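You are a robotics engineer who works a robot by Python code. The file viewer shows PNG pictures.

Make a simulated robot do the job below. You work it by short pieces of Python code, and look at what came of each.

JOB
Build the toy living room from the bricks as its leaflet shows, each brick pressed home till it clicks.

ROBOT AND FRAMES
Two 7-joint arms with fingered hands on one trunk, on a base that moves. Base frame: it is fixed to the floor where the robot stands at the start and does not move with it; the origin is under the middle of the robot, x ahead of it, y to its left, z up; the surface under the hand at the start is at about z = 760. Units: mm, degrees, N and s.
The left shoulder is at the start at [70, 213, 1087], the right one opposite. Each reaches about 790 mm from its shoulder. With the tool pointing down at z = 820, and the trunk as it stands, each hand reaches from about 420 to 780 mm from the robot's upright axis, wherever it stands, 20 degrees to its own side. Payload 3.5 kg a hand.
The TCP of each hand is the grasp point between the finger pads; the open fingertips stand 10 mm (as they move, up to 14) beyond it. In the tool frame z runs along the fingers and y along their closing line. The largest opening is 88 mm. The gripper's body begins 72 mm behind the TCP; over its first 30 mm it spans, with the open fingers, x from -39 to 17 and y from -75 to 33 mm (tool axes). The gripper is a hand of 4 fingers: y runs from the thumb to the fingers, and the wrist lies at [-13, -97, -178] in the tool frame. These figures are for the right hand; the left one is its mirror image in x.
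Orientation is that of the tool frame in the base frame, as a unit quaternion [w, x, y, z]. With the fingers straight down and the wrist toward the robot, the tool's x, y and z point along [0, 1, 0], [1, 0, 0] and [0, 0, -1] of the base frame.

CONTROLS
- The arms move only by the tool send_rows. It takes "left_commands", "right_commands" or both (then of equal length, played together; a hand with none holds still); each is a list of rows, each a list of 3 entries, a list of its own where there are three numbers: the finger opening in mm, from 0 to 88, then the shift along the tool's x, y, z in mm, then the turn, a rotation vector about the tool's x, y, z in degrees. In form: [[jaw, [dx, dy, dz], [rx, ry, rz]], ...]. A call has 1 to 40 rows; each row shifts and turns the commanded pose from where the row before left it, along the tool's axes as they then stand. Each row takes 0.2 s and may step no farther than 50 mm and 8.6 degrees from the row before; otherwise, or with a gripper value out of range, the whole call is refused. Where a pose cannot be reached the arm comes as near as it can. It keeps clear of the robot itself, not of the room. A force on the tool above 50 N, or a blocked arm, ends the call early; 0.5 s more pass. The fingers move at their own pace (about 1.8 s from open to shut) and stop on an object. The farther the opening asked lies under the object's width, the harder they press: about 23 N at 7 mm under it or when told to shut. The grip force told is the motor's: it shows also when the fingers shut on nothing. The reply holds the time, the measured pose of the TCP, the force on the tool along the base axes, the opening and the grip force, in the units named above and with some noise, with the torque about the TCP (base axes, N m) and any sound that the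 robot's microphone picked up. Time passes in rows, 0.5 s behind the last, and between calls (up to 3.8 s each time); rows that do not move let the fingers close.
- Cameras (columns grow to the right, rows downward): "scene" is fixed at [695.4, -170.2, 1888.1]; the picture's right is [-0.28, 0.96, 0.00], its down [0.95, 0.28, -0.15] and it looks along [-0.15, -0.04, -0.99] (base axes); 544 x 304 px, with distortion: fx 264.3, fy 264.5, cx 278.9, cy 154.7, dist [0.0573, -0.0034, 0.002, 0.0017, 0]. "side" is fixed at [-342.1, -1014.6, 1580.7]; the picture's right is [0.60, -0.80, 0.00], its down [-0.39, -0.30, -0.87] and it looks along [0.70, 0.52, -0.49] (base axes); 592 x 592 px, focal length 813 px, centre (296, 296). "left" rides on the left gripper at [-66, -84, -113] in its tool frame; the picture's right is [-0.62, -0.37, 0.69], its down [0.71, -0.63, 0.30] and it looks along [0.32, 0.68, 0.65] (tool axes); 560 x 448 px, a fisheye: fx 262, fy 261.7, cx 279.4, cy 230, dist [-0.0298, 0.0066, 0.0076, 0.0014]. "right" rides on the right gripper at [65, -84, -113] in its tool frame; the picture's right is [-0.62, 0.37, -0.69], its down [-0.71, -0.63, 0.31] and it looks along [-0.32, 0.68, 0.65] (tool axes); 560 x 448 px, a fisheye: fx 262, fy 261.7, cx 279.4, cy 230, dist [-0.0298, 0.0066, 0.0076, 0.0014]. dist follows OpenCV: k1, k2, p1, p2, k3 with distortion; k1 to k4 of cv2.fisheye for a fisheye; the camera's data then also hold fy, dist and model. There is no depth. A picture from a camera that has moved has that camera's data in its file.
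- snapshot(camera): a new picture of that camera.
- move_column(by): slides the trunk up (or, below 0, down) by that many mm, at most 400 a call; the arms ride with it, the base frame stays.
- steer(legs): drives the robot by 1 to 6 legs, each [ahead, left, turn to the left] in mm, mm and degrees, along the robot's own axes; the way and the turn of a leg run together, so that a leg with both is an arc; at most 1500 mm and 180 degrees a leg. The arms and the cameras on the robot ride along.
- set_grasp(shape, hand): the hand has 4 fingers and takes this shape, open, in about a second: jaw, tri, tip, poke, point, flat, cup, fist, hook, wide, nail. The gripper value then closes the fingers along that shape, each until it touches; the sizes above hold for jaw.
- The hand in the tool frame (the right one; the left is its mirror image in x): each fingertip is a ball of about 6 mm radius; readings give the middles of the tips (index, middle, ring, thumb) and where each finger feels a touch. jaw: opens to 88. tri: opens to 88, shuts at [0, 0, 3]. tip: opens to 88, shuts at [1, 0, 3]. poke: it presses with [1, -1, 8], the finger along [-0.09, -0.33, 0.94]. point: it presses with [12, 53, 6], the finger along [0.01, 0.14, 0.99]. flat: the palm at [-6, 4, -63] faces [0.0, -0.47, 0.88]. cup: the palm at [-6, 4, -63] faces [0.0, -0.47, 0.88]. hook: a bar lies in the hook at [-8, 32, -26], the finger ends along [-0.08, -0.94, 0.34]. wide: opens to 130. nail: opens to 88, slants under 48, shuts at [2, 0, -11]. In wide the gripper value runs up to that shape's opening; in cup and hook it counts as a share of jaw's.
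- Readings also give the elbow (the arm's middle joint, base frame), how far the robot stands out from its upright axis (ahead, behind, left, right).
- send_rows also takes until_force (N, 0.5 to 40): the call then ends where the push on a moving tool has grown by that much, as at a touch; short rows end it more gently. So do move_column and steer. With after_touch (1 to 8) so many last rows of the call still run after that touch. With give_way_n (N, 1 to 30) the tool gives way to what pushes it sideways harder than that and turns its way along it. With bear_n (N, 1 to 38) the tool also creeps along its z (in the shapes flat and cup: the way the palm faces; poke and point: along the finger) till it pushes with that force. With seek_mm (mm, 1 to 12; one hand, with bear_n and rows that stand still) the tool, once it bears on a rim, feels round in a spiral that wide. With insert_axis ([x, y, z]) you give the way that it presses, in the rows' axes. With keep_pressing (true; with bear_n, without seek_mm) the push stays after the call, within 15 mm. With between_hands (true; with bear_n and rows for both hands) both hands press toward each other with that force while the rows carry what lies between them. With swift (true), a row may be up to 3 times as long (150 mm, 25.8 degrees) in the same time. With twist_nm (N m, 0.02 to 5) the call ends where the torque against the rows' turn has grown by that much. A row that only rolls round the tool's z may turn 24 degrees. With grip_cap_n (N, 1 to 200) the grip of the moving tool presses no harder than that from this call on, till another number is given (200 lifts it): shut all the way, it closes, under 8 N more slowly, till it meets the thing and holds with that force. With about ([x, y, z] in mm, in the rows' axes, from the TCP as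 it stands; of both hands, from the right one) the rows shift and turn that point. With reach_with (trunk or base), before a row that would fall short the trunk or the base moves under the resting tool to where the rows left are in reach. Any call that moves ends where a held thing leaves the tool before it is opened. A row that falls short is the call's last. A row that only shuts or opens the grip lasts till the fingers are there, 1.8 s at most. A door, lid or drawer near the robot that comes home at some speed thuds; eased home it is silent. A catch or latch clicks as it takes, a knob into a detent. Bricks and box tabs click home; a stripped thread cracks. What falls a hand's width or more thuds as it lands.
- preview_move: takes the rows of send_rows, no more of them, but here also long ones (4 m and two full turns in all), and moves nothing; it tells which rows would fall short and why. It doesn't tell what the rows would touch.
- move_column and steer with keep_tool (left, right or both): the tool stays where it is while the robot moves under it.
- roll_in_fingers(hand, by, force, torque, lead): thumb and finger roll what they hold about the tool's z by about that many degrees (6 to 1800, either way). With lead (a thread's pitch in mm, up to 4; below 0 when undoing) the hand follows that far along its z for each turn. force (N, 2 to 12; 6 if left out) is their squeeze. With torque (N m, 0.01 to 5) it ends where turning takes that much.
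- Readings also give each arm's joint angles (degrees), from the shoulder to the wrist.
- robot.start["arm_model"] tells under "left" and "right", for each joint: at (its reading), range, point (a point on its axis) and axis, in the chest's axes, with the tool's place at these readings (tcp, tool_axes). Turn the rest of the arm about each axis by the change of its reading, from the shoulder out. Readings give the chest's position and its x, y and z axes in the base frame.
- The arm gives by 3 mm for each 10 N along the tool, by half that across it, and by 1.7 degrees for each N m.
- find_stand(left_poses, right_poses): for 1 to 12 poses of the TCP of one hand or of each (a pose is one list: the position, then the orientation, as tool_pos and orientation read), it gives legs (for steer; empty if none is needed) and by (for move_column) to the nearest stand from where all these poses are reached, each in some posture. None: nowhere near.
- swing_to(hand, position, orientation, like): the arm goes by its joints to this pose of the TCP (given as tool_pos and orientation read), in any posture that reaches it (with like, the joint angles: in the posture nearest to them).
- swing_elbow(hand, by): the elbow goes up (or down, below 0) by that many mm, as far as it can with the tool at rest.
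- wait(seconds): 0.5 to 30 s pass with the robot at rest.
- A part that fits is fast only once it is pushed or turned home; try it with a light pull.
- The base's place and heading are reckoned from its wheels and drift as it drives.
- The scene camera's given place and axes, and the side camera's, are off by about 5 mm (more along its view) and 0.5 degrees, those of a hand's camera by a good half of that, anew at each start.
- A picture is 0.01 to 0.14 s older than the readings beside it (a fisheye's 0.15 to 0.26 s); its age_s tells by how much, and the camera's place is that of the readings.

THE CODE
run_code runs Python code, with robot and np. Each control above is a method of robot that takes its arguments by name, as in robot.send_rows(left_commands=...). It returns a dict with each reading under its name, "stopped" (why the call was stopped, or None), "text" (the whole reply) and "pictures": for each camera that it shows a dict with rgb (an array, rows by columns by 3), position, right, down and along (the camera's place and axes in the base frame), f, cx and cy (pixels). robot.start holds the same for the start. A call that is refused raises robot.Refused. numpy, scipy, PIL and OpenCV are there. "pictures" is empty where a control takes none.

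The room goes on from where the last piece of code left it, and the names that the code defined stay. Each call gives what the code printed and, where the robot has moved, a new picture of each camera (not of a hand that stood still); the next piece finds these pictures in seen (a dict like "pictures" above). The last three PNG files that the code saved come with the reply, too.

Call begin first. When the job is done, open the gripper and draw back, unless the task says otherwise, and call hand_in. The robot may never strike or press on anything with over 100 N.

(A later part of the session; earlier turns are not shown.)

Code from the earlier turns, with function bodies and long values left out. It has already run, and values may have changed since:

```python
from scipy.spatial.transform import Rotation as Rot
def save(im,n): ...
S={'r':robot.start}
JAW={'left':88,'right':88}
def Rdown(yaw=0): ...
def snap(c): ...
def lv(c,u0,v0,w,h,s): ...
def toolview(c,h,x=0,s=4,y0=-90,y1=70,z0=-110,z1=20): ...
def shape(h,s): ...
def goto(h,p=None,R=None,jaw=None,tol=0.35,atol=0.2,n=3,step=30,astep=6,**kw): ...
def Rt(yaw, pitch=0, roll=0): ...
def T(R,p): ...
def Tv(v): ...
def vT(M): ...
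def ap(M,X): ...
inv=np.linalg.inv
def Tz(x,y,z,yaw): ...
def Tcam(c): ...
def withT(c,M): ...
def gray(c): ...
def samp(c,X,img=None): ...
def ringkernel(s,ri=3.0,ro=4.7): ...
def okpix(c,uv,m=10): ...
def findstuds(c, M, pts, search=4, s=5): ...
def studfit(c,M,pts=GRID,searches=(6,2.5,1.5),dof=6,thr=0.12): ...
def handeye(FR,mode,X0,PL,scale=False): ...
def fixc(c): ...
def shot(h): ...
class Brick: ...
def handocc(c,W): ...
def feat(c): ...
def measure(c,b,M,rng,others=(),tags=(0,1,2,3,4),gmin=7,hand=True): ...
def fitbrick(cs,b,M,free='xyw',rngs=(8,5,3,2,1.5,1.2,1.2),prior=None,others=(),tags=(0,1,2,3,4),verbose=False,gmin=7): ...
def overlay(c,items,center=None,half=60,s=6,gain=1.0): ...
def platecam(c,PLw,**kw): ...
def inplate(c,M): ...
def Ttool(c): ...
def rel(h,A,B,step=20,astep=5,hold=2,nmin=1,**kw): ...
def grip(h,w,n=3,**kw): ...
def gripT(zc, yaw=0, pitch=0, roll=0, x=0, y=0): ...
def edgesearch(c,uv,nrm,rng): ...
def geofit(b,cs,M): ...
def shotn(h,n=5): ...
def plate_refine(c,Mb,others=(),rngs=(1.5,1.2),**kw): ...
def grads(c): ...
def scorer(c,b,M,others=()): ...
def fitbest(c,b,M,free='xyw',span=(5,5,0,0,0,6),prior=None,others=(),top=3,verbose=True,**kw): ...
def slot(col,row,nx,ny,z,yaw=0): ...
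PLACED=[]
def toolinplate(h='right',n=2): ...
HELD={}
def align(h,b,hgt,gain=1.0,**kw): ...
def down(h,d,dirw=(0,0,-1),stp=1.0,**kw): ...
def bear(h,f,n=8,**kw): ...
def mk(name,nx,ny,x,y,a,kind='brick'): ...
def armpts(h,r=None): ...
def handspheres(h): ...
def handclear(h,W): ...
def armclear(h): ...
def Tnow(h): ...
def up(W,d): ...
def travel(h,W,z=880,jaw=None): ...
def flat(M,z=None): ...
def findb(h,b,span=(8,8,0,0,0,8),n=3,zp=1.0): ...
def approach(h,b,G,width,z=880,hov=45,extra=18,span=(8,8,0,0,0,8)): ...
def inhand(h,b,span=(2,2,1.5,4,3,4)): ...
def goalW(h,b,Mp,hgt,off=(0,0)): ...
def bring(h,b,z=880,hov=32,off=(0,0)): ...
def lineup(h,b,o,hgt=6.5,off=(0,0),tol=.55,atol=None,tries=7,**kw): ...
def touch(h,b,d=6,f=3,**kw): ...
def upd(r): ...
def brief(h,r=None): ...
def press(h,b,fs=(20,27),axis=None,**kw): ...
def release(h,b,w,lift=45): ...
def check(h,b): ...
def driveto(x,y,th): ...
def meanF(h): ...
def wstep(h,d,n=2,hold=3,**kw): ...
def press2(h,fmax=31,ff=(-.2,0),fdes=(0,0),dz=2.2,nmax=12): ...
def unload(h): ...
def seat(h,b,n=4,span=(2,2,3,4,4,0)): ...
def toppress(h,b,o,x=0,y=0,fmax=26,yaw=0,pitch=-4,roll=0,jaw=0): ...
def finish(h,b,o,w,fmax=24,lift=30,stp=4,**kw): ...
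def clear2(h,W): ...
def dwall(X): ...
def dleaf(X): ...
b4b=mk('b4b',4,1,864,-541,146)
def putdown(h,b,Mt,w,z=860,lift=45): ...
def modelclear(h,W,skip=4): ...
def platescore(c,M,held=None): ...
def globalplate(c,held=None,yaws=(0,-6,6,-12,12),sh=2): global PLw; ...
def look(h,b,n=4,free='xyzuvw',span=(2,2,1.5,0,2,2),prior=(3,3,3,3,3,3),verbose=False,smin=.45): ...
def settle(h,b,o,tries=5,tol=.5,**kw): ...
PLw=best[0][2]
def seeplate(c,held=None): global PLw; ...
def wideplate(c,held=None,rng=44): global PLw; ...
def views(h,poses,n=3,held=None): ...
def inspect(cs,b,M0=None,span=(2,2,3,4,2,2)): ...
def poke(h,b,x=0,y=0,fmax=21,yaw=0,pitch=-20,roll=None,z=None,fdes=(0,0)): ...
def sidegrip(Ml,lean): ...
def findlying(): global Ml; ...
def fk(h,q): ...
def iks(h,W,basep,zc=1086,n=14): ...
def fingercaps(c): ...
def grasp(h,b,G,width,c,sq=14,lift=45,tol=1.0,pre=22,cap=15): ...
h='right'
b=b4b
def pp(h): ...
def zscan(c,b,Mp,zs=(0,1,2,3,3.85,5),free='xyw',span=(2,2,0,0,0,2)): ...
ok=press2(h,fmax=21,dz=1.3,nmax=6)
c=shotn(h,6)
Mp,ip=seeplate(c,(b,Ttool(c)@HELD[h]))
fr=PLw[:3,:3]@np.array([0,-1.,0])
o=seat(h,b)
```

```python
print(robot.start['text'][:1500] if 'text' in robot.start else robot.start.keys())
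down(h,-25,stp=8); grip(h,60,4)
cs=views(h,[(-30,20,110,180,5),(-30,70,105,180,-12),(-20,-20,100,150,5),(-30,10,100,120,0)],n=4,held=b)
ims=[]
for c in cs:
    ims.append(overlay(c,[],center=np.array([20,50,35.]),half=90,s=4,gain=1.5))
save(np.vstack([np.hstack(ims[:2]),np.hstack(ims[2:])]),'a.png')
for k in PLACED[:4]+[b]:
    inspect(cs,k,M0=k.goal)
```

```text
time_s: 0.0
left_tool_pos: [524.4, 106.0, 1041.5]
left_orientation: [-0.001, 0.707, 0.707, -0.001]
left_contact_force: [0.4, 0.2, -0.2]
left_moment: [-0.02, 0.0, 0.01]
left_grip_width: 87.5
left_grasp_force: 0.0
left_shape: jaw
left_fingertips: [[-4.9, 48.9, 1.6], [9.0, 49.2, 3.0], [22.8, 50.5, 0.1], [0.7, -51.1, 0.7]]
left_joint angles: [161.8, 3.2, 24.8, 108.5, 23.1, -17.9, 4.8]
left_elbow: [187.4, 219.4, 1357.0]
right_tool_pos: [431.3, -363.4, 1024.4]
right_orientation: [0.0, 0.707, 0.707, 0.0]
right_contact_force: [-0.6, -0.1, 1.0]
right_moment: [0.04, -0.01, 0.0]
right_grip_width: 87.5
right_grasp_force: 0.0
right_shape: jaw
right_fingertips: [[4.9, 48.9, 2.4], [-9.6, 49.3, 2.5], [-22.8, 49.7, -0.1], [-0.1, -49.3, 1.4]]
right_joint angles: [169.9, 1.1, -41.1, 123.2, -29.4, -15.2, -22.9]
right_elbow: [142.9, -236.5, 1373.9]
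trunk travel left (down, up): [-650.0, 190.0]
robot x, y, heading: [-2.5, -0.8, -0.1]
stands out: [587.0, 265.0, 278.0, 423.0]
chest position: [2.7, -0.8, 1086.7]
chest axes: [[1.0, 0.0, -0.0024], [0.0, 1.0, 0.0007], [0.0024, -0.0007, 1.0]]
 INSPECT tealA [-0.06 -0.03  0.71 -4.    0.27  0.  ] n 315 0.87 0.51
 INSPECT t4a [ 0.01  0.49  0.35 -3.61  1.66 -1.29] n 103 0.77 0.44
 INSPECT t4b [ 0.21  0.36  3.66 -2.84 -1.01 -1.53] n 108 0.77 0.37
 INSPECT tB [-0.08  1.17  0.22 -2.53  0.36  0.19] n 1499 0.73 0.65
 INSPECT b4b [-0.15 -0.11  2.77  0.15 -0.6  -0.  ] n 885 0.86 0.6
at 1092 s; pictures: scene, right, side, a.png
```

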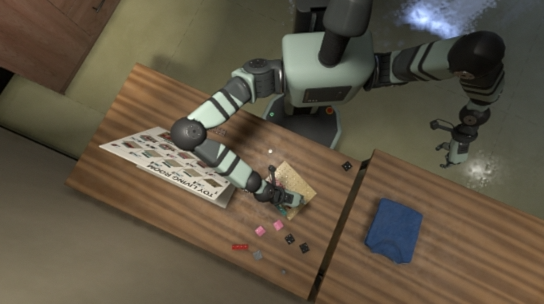

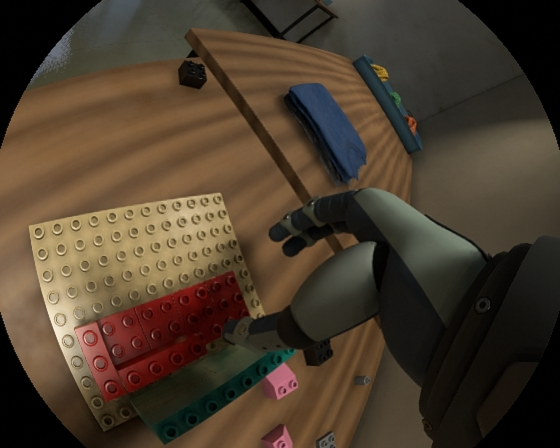

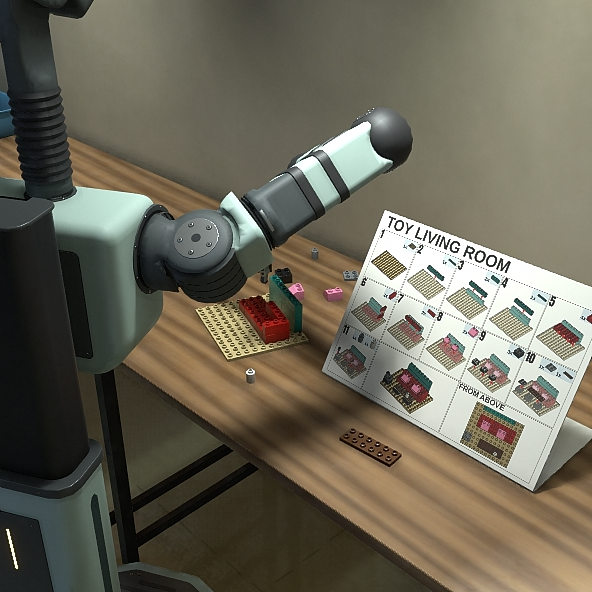

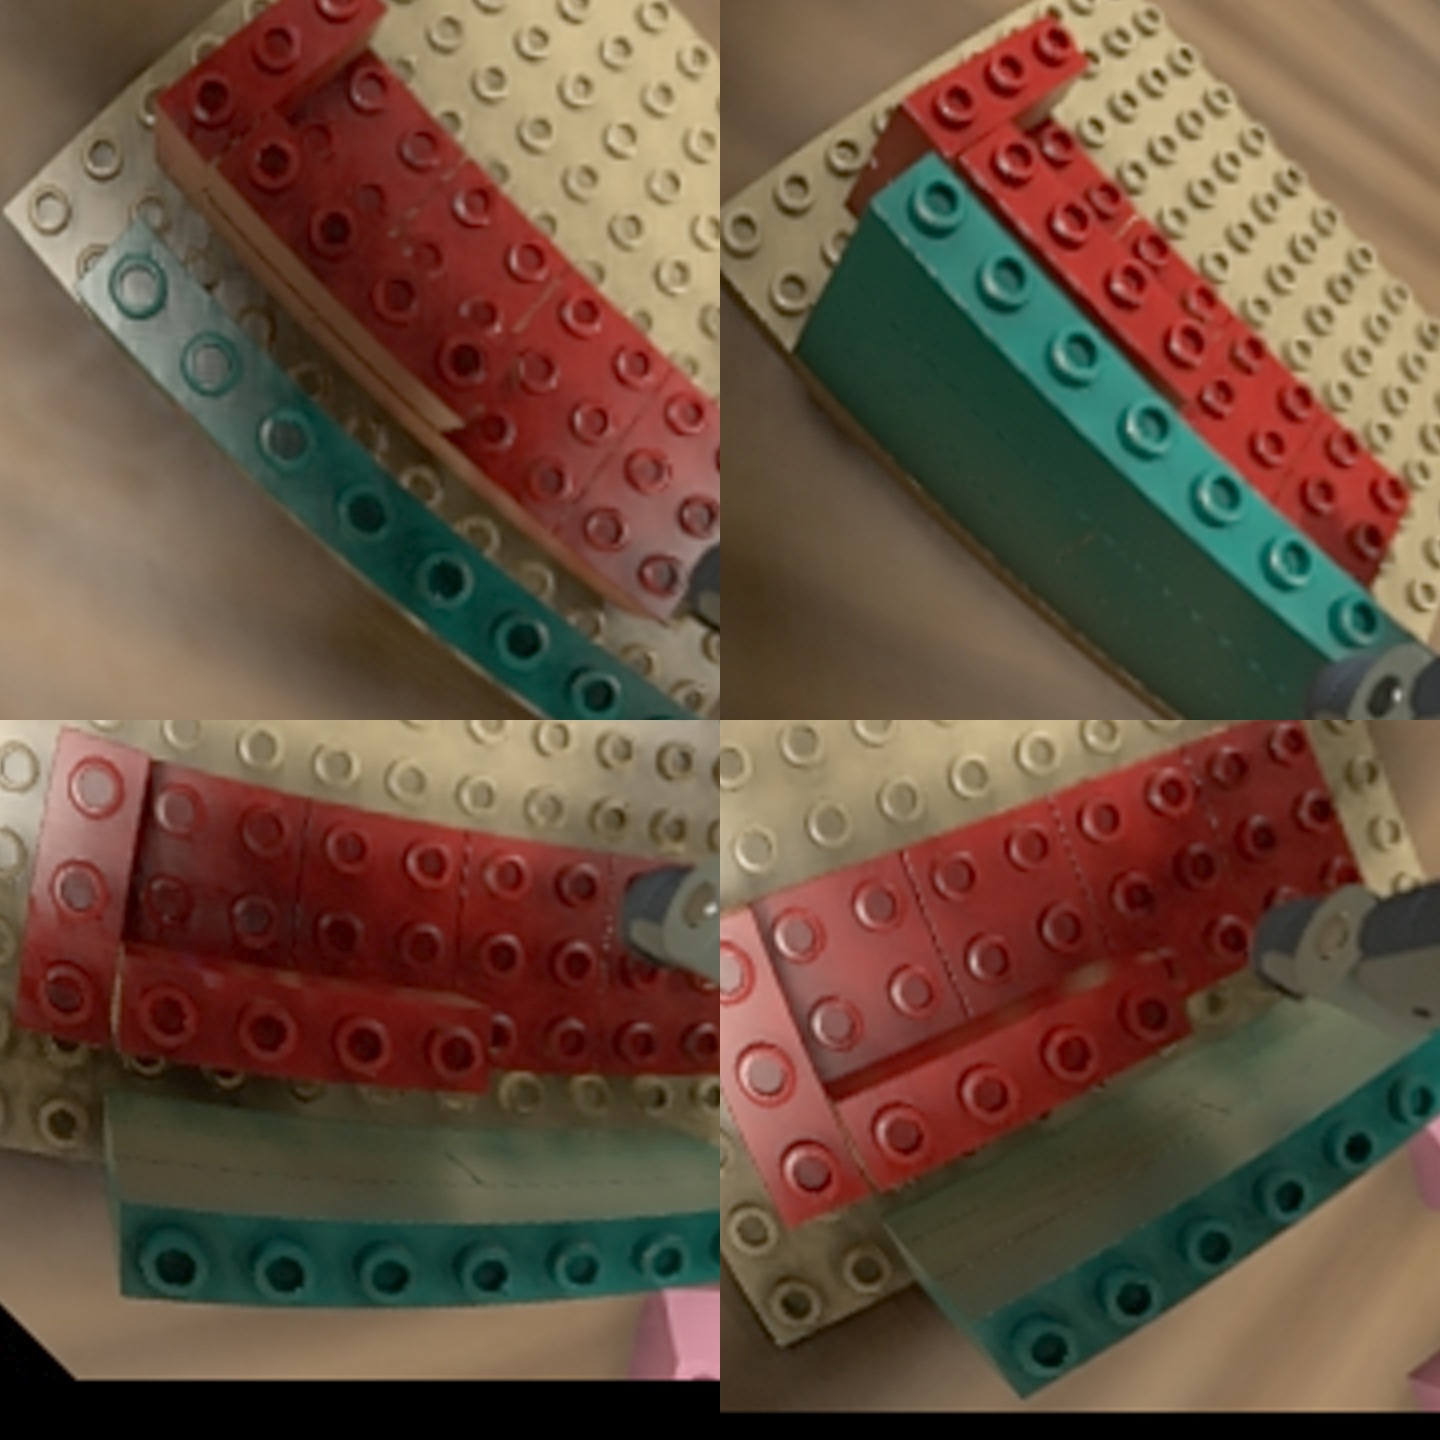

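```python
byname={k.name:k for k in PLACED}; tB=byname['tB']; tA=byname['tealA']
def inpl(x,y,z,yaw,pitch=0,roll=0): return PLw@T(Rdown(90+yaw)@Rot.from_euler('xy',[pitch,roll],degrees=True).as_matrix(),[x,y,z])
W=inpl(0,40,150,90,-4); print(clear2(h,W)); goto(h,W[:3,3],W[:3,:3],n=1,tol=3,atol=1); print(armclear(h))
shape(h,'tip'); grip(h,4,4,grip_cap_n=200); brief(h)
W=inpl(0,74,100,90,-4); print(clear2(h,W)); goto(h,W[:3,3],W[:3,:3],n=1,tol=3,atol=1); print(armclear(h),S['r']['right_joint angles'])
c=shotn(h,4); Mp,ip=seeplate(c,(b,PLw@b.goal)); print(ip['studs'],ip['ps'])
save(overlay(c,[(tB,Mp@tB.goal),(tA,Mp@tA.goal,(0,255,0))],half=100,s=5,gain=1.5),'a.png')
```

```text
(112, array([126., 159.]))
[200. 124. 108. 111.]
 t 1098.5 p [698.9, -164.8, 909.2] F [-0.1, -0.01, -0.09] w 4.5 g 0.0 tips [0.9, 7.8, 3.7] [-0.1, -8.8, 3.3] touch None
(61, array([ 71., 102.]))
[167.  67.  60.  61.] [129.2, 56.1, 34.2, 122.0, 21.6, 6.4, -73.2]
(68, 68) 0.97
at 1100 s; pictures: scene, right, side, a.png
```

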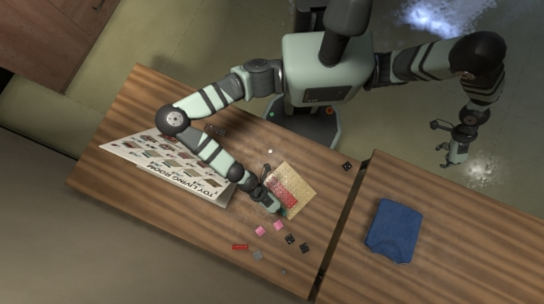

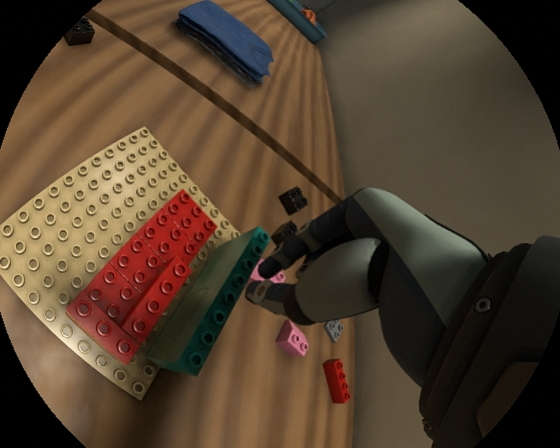

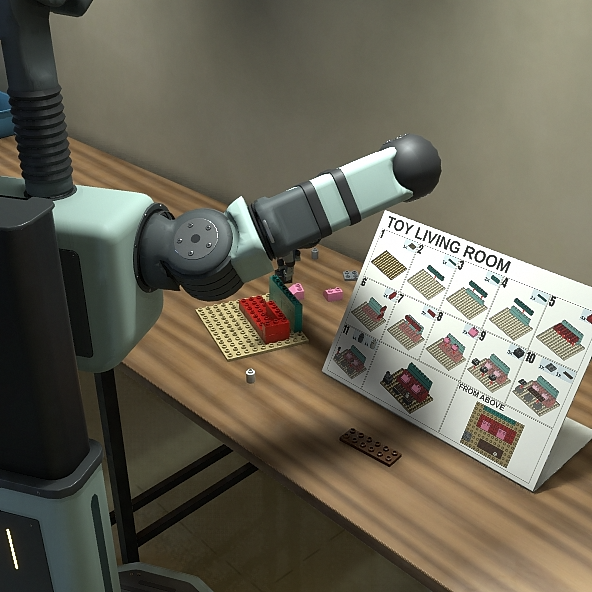

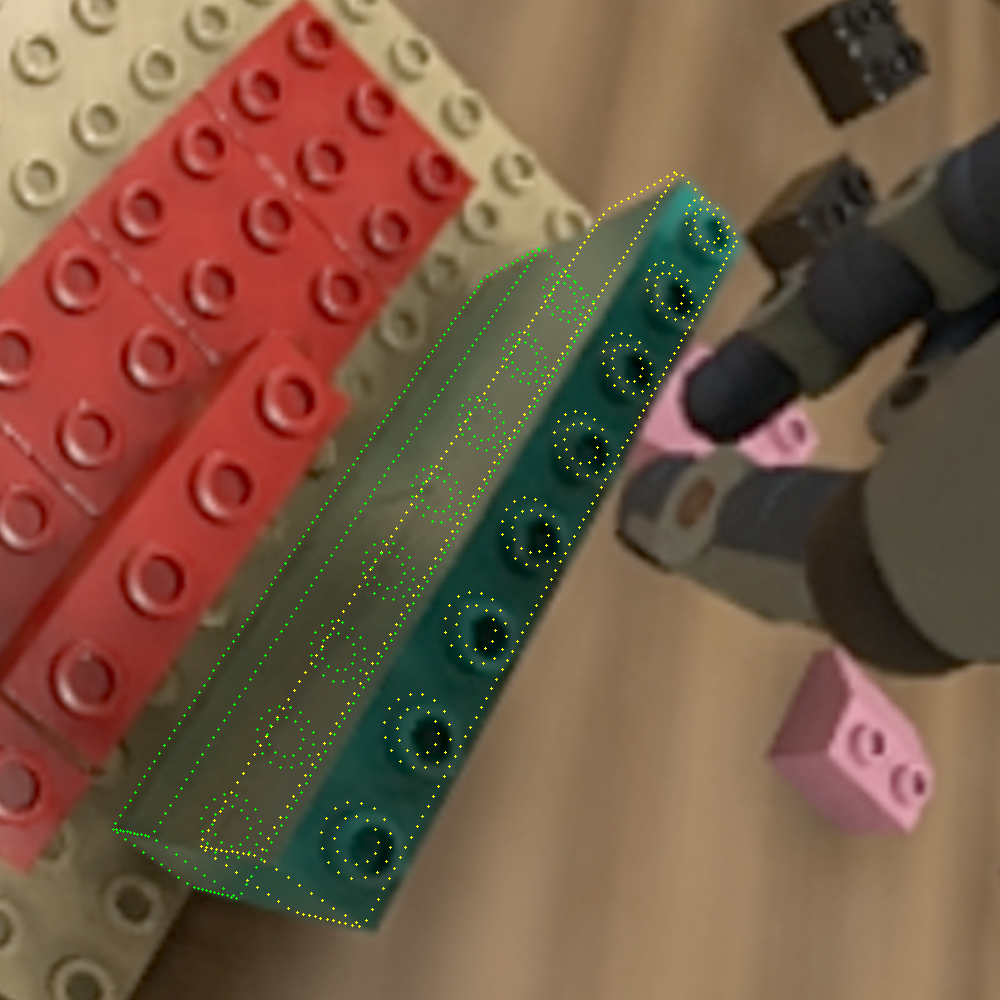

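```python
r=upd(robot.swing_elbow(hand=h,by=110)); print(armclear(h),r['right_joint angles'],r['right_elbow'])
def hover_top(h,b,x=0,y=0,yaw=90,pitch=-4,roll=0,jaw=4,z=None,hov=7,tol=.8,tries=4):
    t=np.mean([np.array(grip(h,jaw,1)[h+'_fingertips'],float) for _ in range(3)],0); mid=(t[0]+t[3])/2
    R=Rdown(90+yaw)@Rot.from_euler('xy',[pitch,roll],degrees=True).as_matrix(); Gp=T(R,np.array([x,y,(b.H if z is None else z)+3.85+6+hov])-R@mid)
    for i in range(tries+1):
        c=shotn(h,2); Mp,ip=seeplate(c,None if b in PLACED else (b,PLw@b.goal)); A=Ttool(c); Wt=Mp@b.goal@Gp; e=vT(inv(b.goal@Gp)@inv(Mp)@A)
        if np.hypot(e[0],e[1])<tol and abs(e[2])<2 and abs(e[5])<1.5 or i==tries: break
        r=rel(h,A,Wt if np.linalg.norm(e[:3])>3 else A@Tv(.8*vT(inv(A)@Wt)),step=6,astep=3); assert not r['stopped']
    print(' hover err',e,'tips',ap(inv(Mp@b.goal)@A,t[[0,3]]).ravel(),'clear',armclear(h)); return c,Mp
c,Mp=hover_top(h,tB,0,2.0)
save(overlay(c,[(tB,Mp@tB.goal)],half=60,s=7,gain=1.6),'a.png')
```

```text
[252.  69.  61.  62.] [140.9, 24.6, -2.5, 122.3, -18.4, 6.2, -60.4] [577.3, -388.1, 1285.0]
 hover err [-0.77 -0.01 -0.66 -0.03 -0.01  0.14] tips [-8.24  2.29 37.09  8.35  3.25 36.32] clear [239.  59.  54.  57.]
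at 1104 s; pictures: scene, right, side, a.png
```

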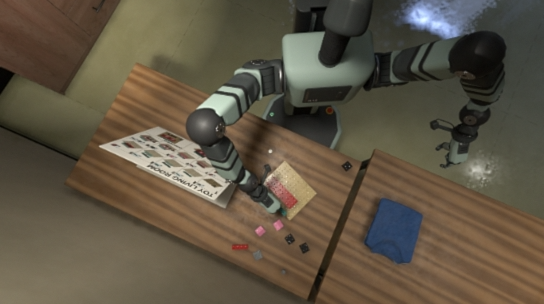

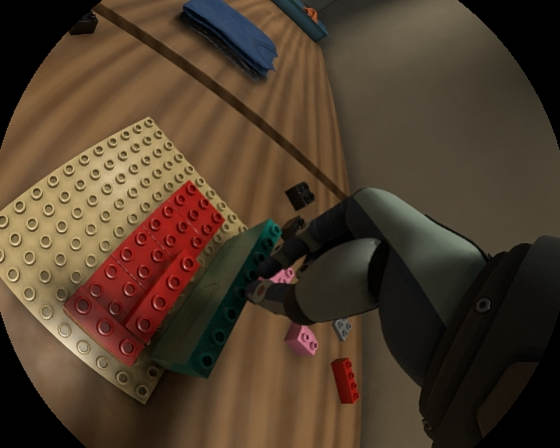

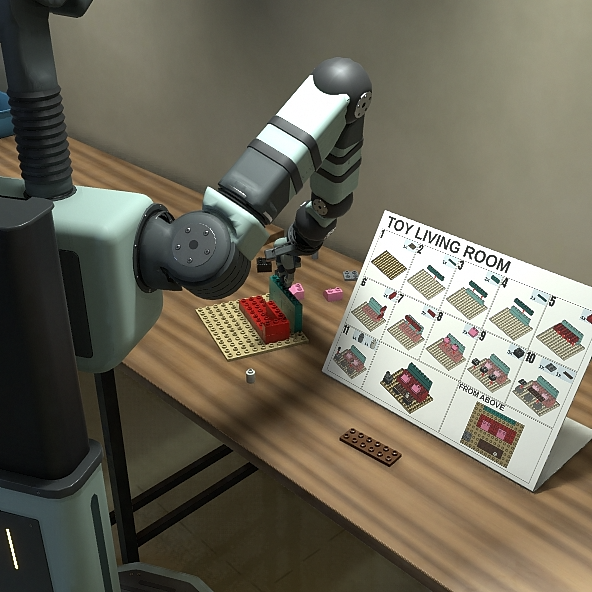

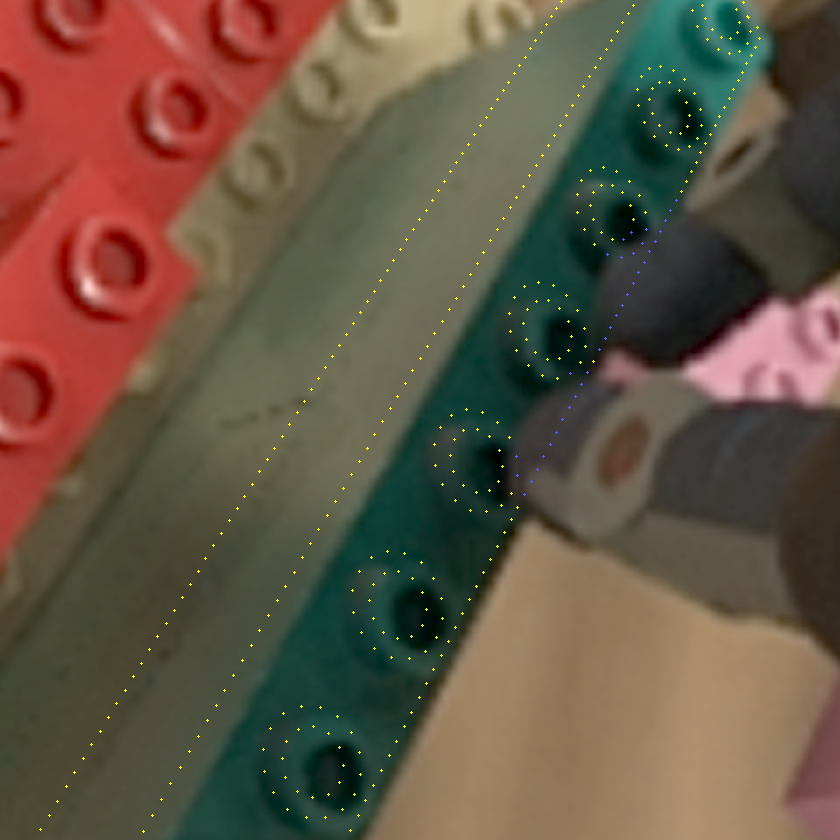

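```python
bk=PLw[:3,:3]@np.array([0,1.,0])
wstep(h,-bk*.8,n=1,hold=1)
r=down(h,12,until_force=3); grip(h,4,3); brief(h)
def wallfit():
    c=shotn(h,3); Mp,ip=seeplate(c,(b4b,PLw@b4b.goal) if b4b not in PLACED else None)
    M,info=fitbest(c,tB,Mp@tB.goal,free='xy',span=(1,3,0,0,0,0),prior=(3,3,3,3,3,3),others=[(k,Mp@k.goal) for k in PLACED if k is not tB],verbose=False)
    print(' wall top',vT(inv(Mp@tB.goal)@M)[:2],info['inl'],'tips',ap(inv(Mp@tB.goal)@Ttool(c),c['tips'][[0,3]]).ravel()); return c,Mp
c,Mp=wallfit()
ok=press2(h,fmax=12,dz=1.8,fdes=bk[:2]*.8); brief(h); print(ok); c,Mp=wallfit()
save(overlay(c,[(tB,Mp@tB.goal)],half=60,s=7,gain=1.6),'a.png')
```

```text
[stopped: stopped in row 7 (right hand): the force on the tool changed by as much as was asked; the comma ]
  HEARD click 1106.2
 t 1106.8 p [727.5, -183.1, 840.1] F [0.02, -0.45, -0.01] w 4.6 g 0.1 tips [0.9, 7.8, 3.7] [-0.1, -8.8, 3.3] touch None
 wall top [-0.2   1.95] 0.72 tips [-7.18  0.03 32.31  9.41  0.99 31.54]
 press [[-1.2, -1.4, 5.8], [-1.0, -1.6, 8.0], [-1.2, -2.0, 12.0], [-0.4, -1.1, 12.2]] travel 5.9
 t 1111.7 p [724.5, -182.5, 839.6] F [-0.39, -1.11, 12.16] w 5.0 g 0.1 tips [0.9, 7.8, 3.7] [-0.1, -7.9, 1.4] touch [None, None, None, [0.5, -10.7, 10.1]]
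False
 wall top [ 0.01 -0.27] 0.83 tips [-6.5  -2.28 31.29  9.33 -1.32 32.43]
at 1112 s; pictures: scene, right, side, a.png
```

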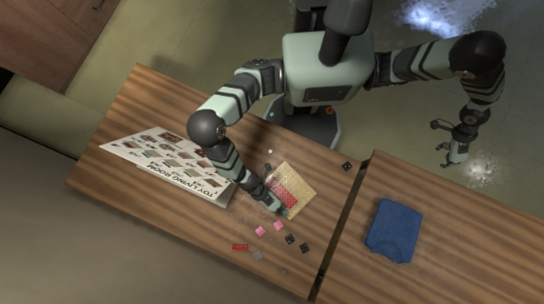

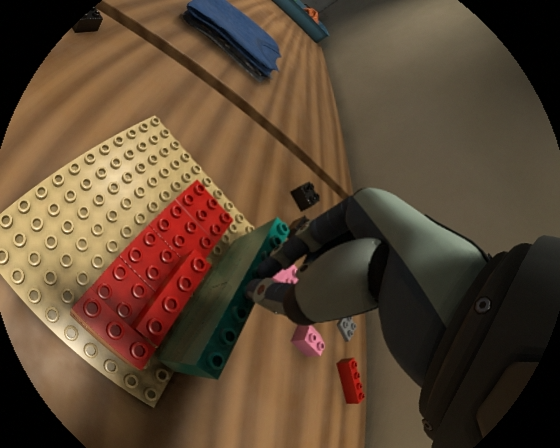

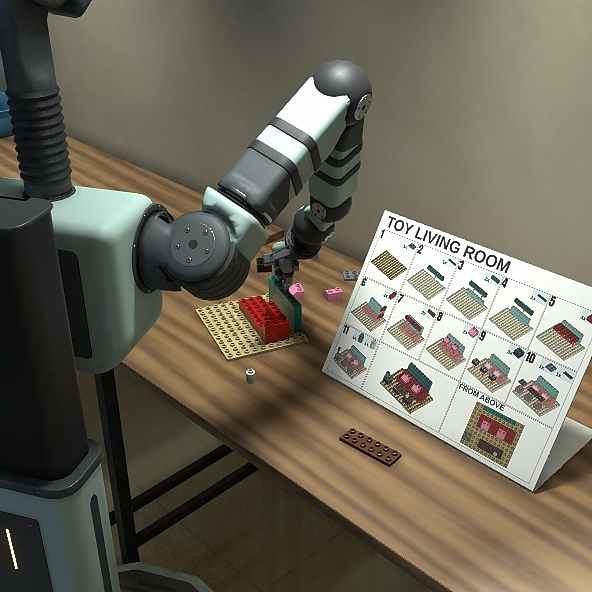

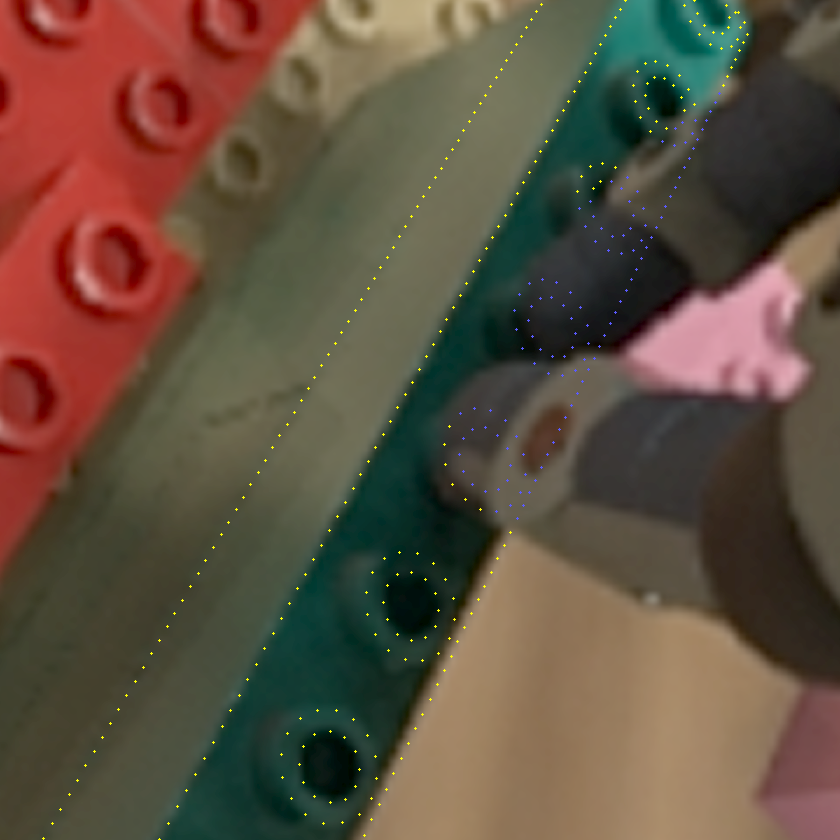

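```python
ok=press2(h,fmax=18,dz=1.5,nmax=4); print(ok); c,Mp=wallfit()
unload(h); down(h,-10,stp=2); grip(h,4,2); c,Mp=wallfit()
down(h,-15,stp=5); grip(h,4,2); c,Mp=wallfit()
save(overlay(c,[(tB,Mp@tB.goal)],half=80,s=6,gain=1.6),'a.png')
```

```text
press [[0.0, -0.3, 12.9], [0.3, -0.3, 16.2], [0.4, -0.7, 18.4]] travel 4.0
False
 wall top [ 0.03 -0.31] 0.84 tips [-6.73 -2.86 30.7   8.55 -2.1  31.13]
  unloaded 1 [-0.1   0.27  2.31]
 wall top [-0.03 -0.3 ] 0.83 tips [-1.15 -1.85 37.71 15.88 -1.52 38.82]
 wall top [-0.04 -0.29] 0.87 tips [-1.24 -2.21 52.98 15.79 -1.87 54.09]
at 1121 s; pictures: scene, right, side, a.png
```

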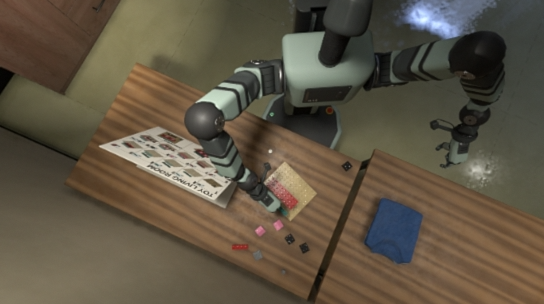

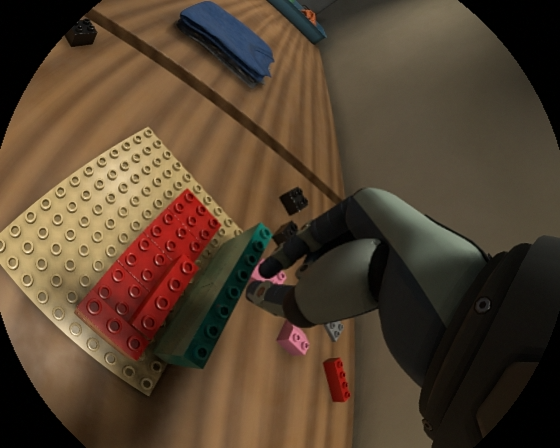

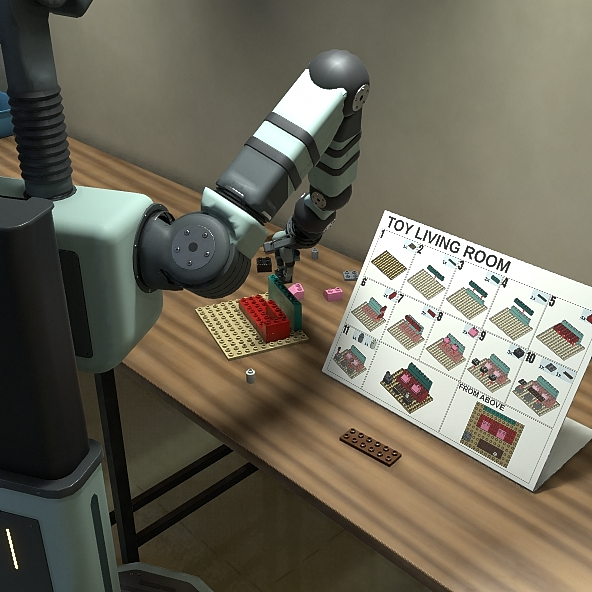

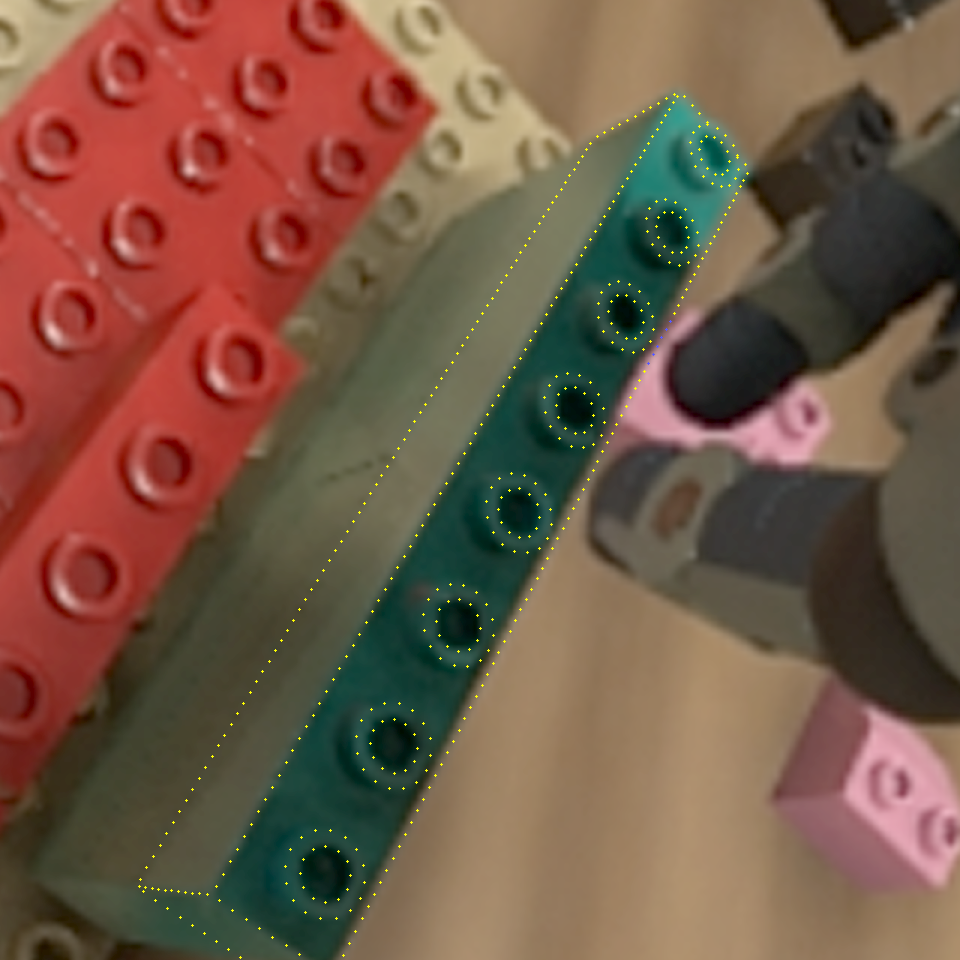

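```python
b=b4b; b.goal=slot(6,2,4,1,19.2)
W=inpl(32,40,100,90,2); goto(h,W[:3,3],W[:3,:3],n=1,tol=3,atol=1); print(armclear(h))
c,Mp=hover_top(h,b,0,0.3,pitch=2,hov=7,tol=.7)
def bfit(b,zs=(0,1.5,3),free='xyuw',n=3):
    c=shotn(h,n); Mp,ip=seeplate(c,(b,PLw@b.goal) if b not in PLACED else None); zscan(c,b,Mp,zs=zs,free=free,span=(1,1,0,0,0,1))
    print(' tips',ap(inv(Mp@b.goal)@Ttool(c),c['tips'][[0,3]]).ravel(),S['r'][h+'_touch']); return c,Mp
r=down(h,12,until_force=2.5); grip(h,4,3); brief(h); c,Mp=bfit(b,zs=(3,))
save(overlay(c,[(b,Mp@Tz(0,0,2.8,0)@b.goal)],half=60,s=7,gain=1.6),'a.png')
```

```text
[275. 103.  86.  91.]
 hover err [-0.47 -0.04  0.1   0.01 -0.19  0.05] tips [-8.36  0.49 34.5   8.45  1.06 37.39] clear [243.  80.  72.  74.]
  [stopped: stopped in row 4 (right hand): the force on the tool changed by as much as was asked; the comma ]
 t 1127.5 p [688.3, -190.9, 822.6] F [0.09, -0.45, 0.71] w 4.9 g 0.1 tips [0.6, 8.0, 4.0] [0.3, -9.1, 1.4] touch [[3.2, 10.0, 9.7], None, None, None]
  z 3 [ 0.51 -0.06  3.    0.93  0.   -0.38] n 161 0.81 0.32 0.517
 tips [-8.9   0.43 33.18  8.1   0.71 36.38] [[3.2, 10.0, 9.7], None, None, None]
at 1128 s; pictures: scene, right, side, a.png
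```

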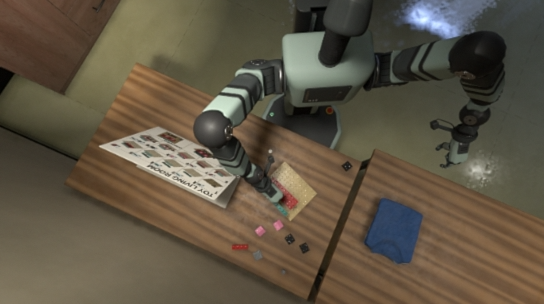

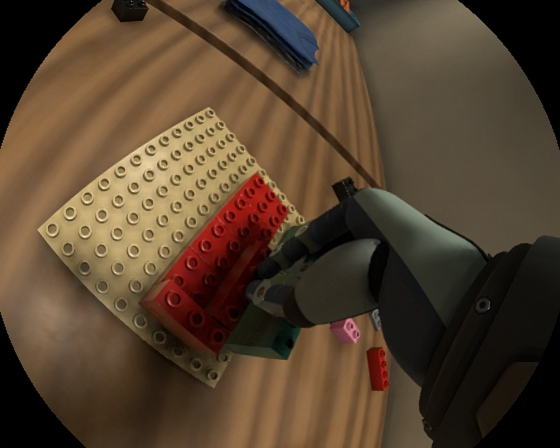

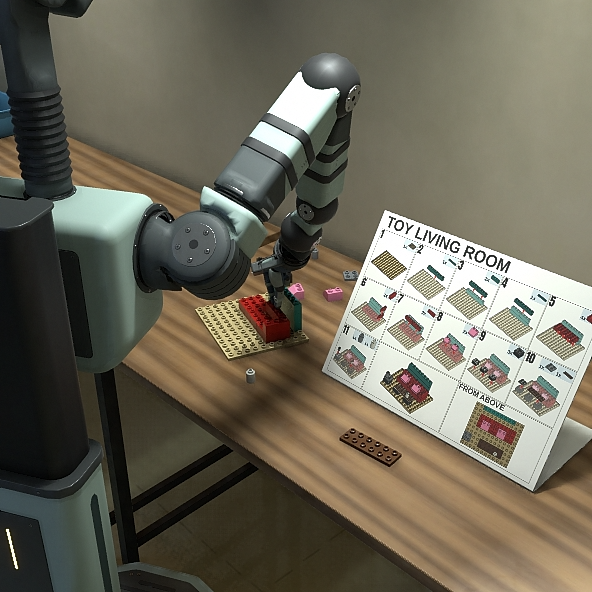

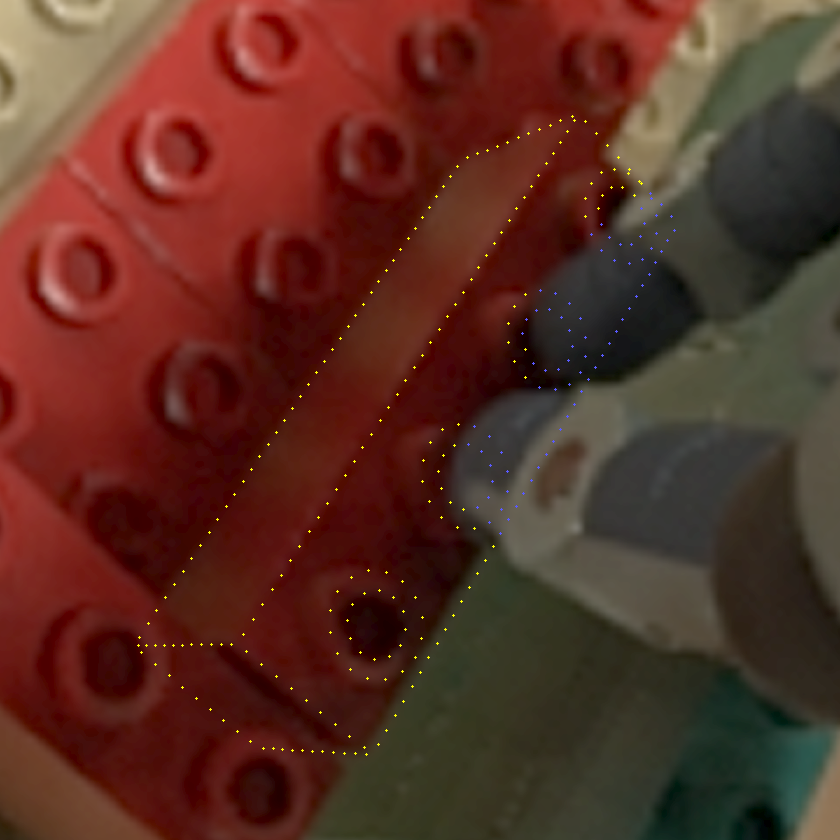

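```python
ok=press2(h,fmax=12,dz=1.6,nmax=7); brief(h); print(ok); c,Mp=bfit(b)
save(overlay(c,[(b,Mp@b.goal)],half=60,s=7,gain=1.6),'a.png')
```

```text
press [[0.3, 0.5, 4.6], [-0.2, 1.3, 6.7], [0.2, 1.3, 7.8], [0.8, -0.2, 10.9], [-1.1, 0.3, 11.6], [-0.5, -2.0, 14.5]] travel 7.7
 t 1134.9 p [685.2, -189.5, 818.6] F [-0.51, -2.01, 14.47] w 0.1 g 0.1 tips [1.1, 5.8, 4.3] [0.6, -10.3, 3.1] touch [[3.0, 9.8, 9.9], None, None, [-0.6, -11.9, 9.9]]
False
  z 0 [-0.13  0.32  0.06  5.41 -0.04  0.06] n 105 0.74 0.36 0.564
  z 1.5 [ 0.46  0.02  1.56  6.58 -0.07 -0.21] n 151 0.81 0.33 0.541
  z 3 [ 0.83 -0.71  3.01  1.64  0.   -0.24] n 81 0.73 0.31 0.355
 tips [-6.94 -2.69 30.69  9.12 -2.22 32.33] [[3.0, 9.8, 9.9], None, None, [-0.6, -11.9, 9.9]]
at 1135 s; pictures: scene, right, side, a.png
```

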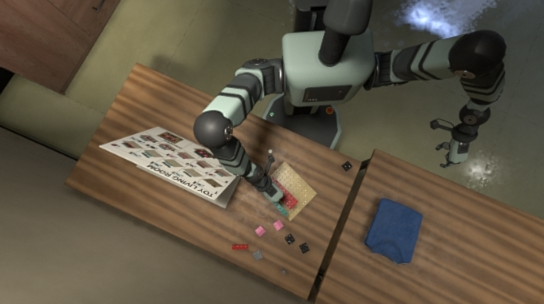

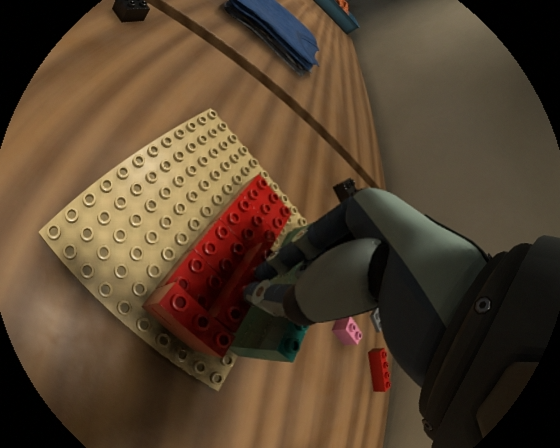

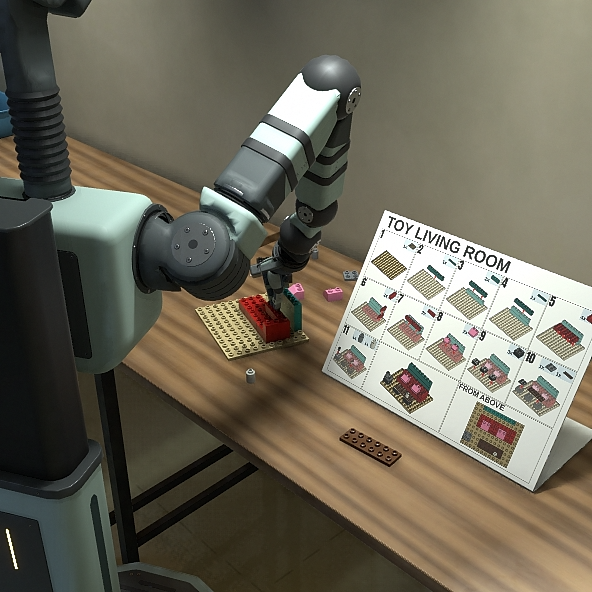

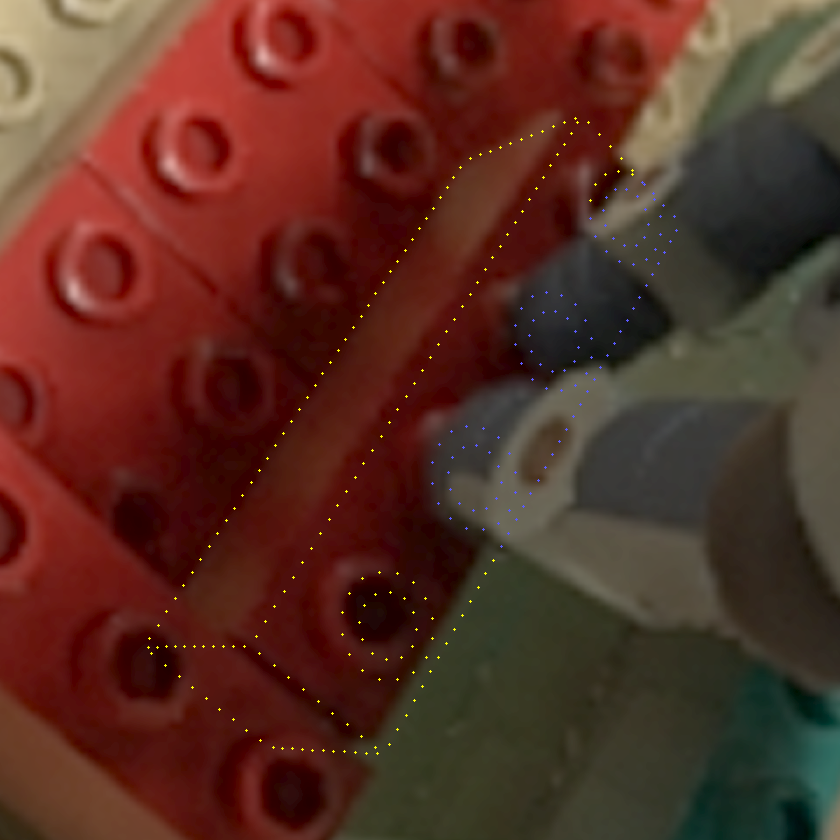

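```python
for i in range(4):
    r=wstep(h,bk*1.5+[0,0,-.4]); brief(h); c,Mp=bfit(b,zs=(0,1.5))
    ty=ap(inv(Mp@b.goal)@Ttool(c),c['tips'][[0,3]])[:,1].mean()
    if r.get('heard') or ty>-.3: break
save(overlay(c,[(b,Mp@b.goal)],half=60,s=7,gain=1.6),'a.png')
```

```text
HEARD click 1136.6
 t 1136.6 p [688.6, -188.6, 819.0] F [0.19, -0.46, 14.57] w 1.5 g 0.1 tips [1.0, 7.7, 4.5] [0.2, -9.0, 2.6] touch [[0.6, 10.2, 10.4], None, None, [2.7, -12.5, 9.9]]
  z 0 [-0.02 -0.19  0.   -0.65  0.    0.18] n 111 0.77 0.36 0.53
  z 1.5 [ 0.58 -0.43  1.5   0.58  0.   -0.2 ] n 156 0.68 0.4 0.507
 tips [-10.37  -0.28  29.42   6.26   0.49  31.86] [[0.6, 10.2, 10.4], None, None, [2.7, -12.5, 9.9]]
at 1137 s; pictures: scene, right, side, a.png
```

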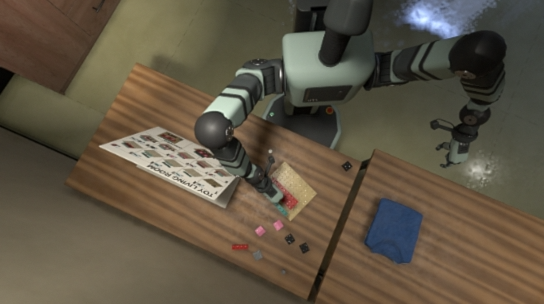

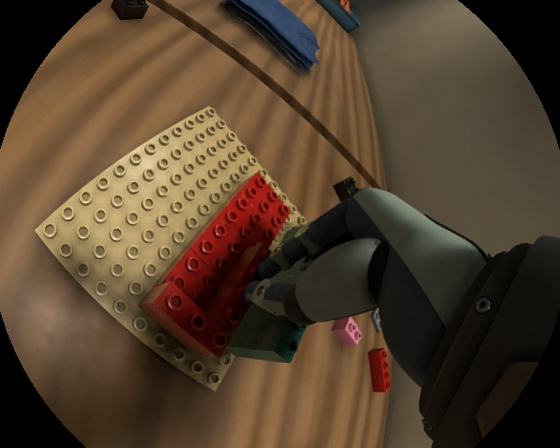

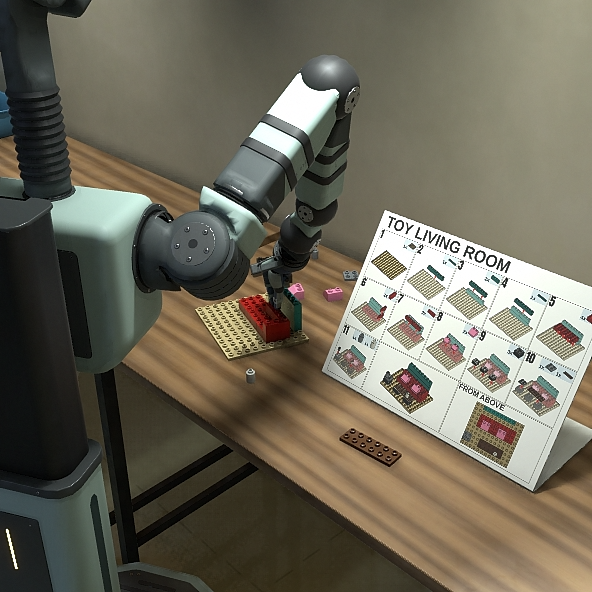

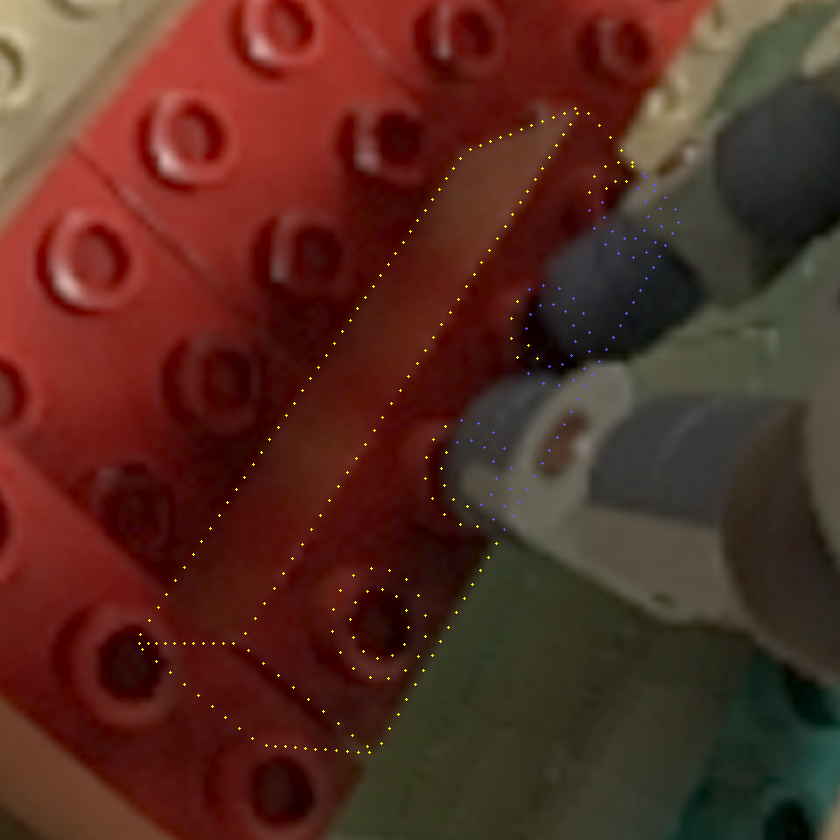

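```python
r=wstep(h,[-.2,0,-1.5]); brief(h)
unload(h); down(h,-12,stp=3); down(h,-30,stp=8); PLACED.append(b); grip(h,50,4)
cs=views(h,[(10,40,105,90,0),(0,10,105,130,0),(-20,60,105,70,0)],n=4)
for k in (b,tB,byname['a2']): inspect(cs,k,M0=k.goal)
print(vT(PLw))
ims=[overlay(c,[],center=np.array([20,50,35.]),half=80,s=4,gain=1.5) for c in cs]
save(np.hstack(ims),'a.png')
```

```text
t 1138.1 p [687.8, -189.4, 820.1] F [1.01, -0.58, 16.34] w 6.2 g 0.0 tips [1.1, 9.0, 2.5] [-0.4, -9.0, 3.4] touch [[1.0, 9.4, 10.5], None, None, [2.4, -12.3, 10.6]]
  unloaded 1 [0.47 1.14 1.9 ]
  PLATE MOVED [ 6.13  0.8  -0.34]
 INSPECT b4b [ 0.23  0.16  0.11  0.39 -0.3  -0.05] n 549 0.77 0.56
 INSPECT tB [ 0.11 -0.1   0.01  0.6   0.05  0.03] n 974 0.85 0.7
 INSPECT a2 [ 0.09  0.15 -0.31 -0.26  0.55 -1.6 ] n 512 0.74 0.61
[ 664.78 -148.92  757.81    0.26   -0.49 -119.16]
at 1150 s; pictures: scene, right, side, a.png
```

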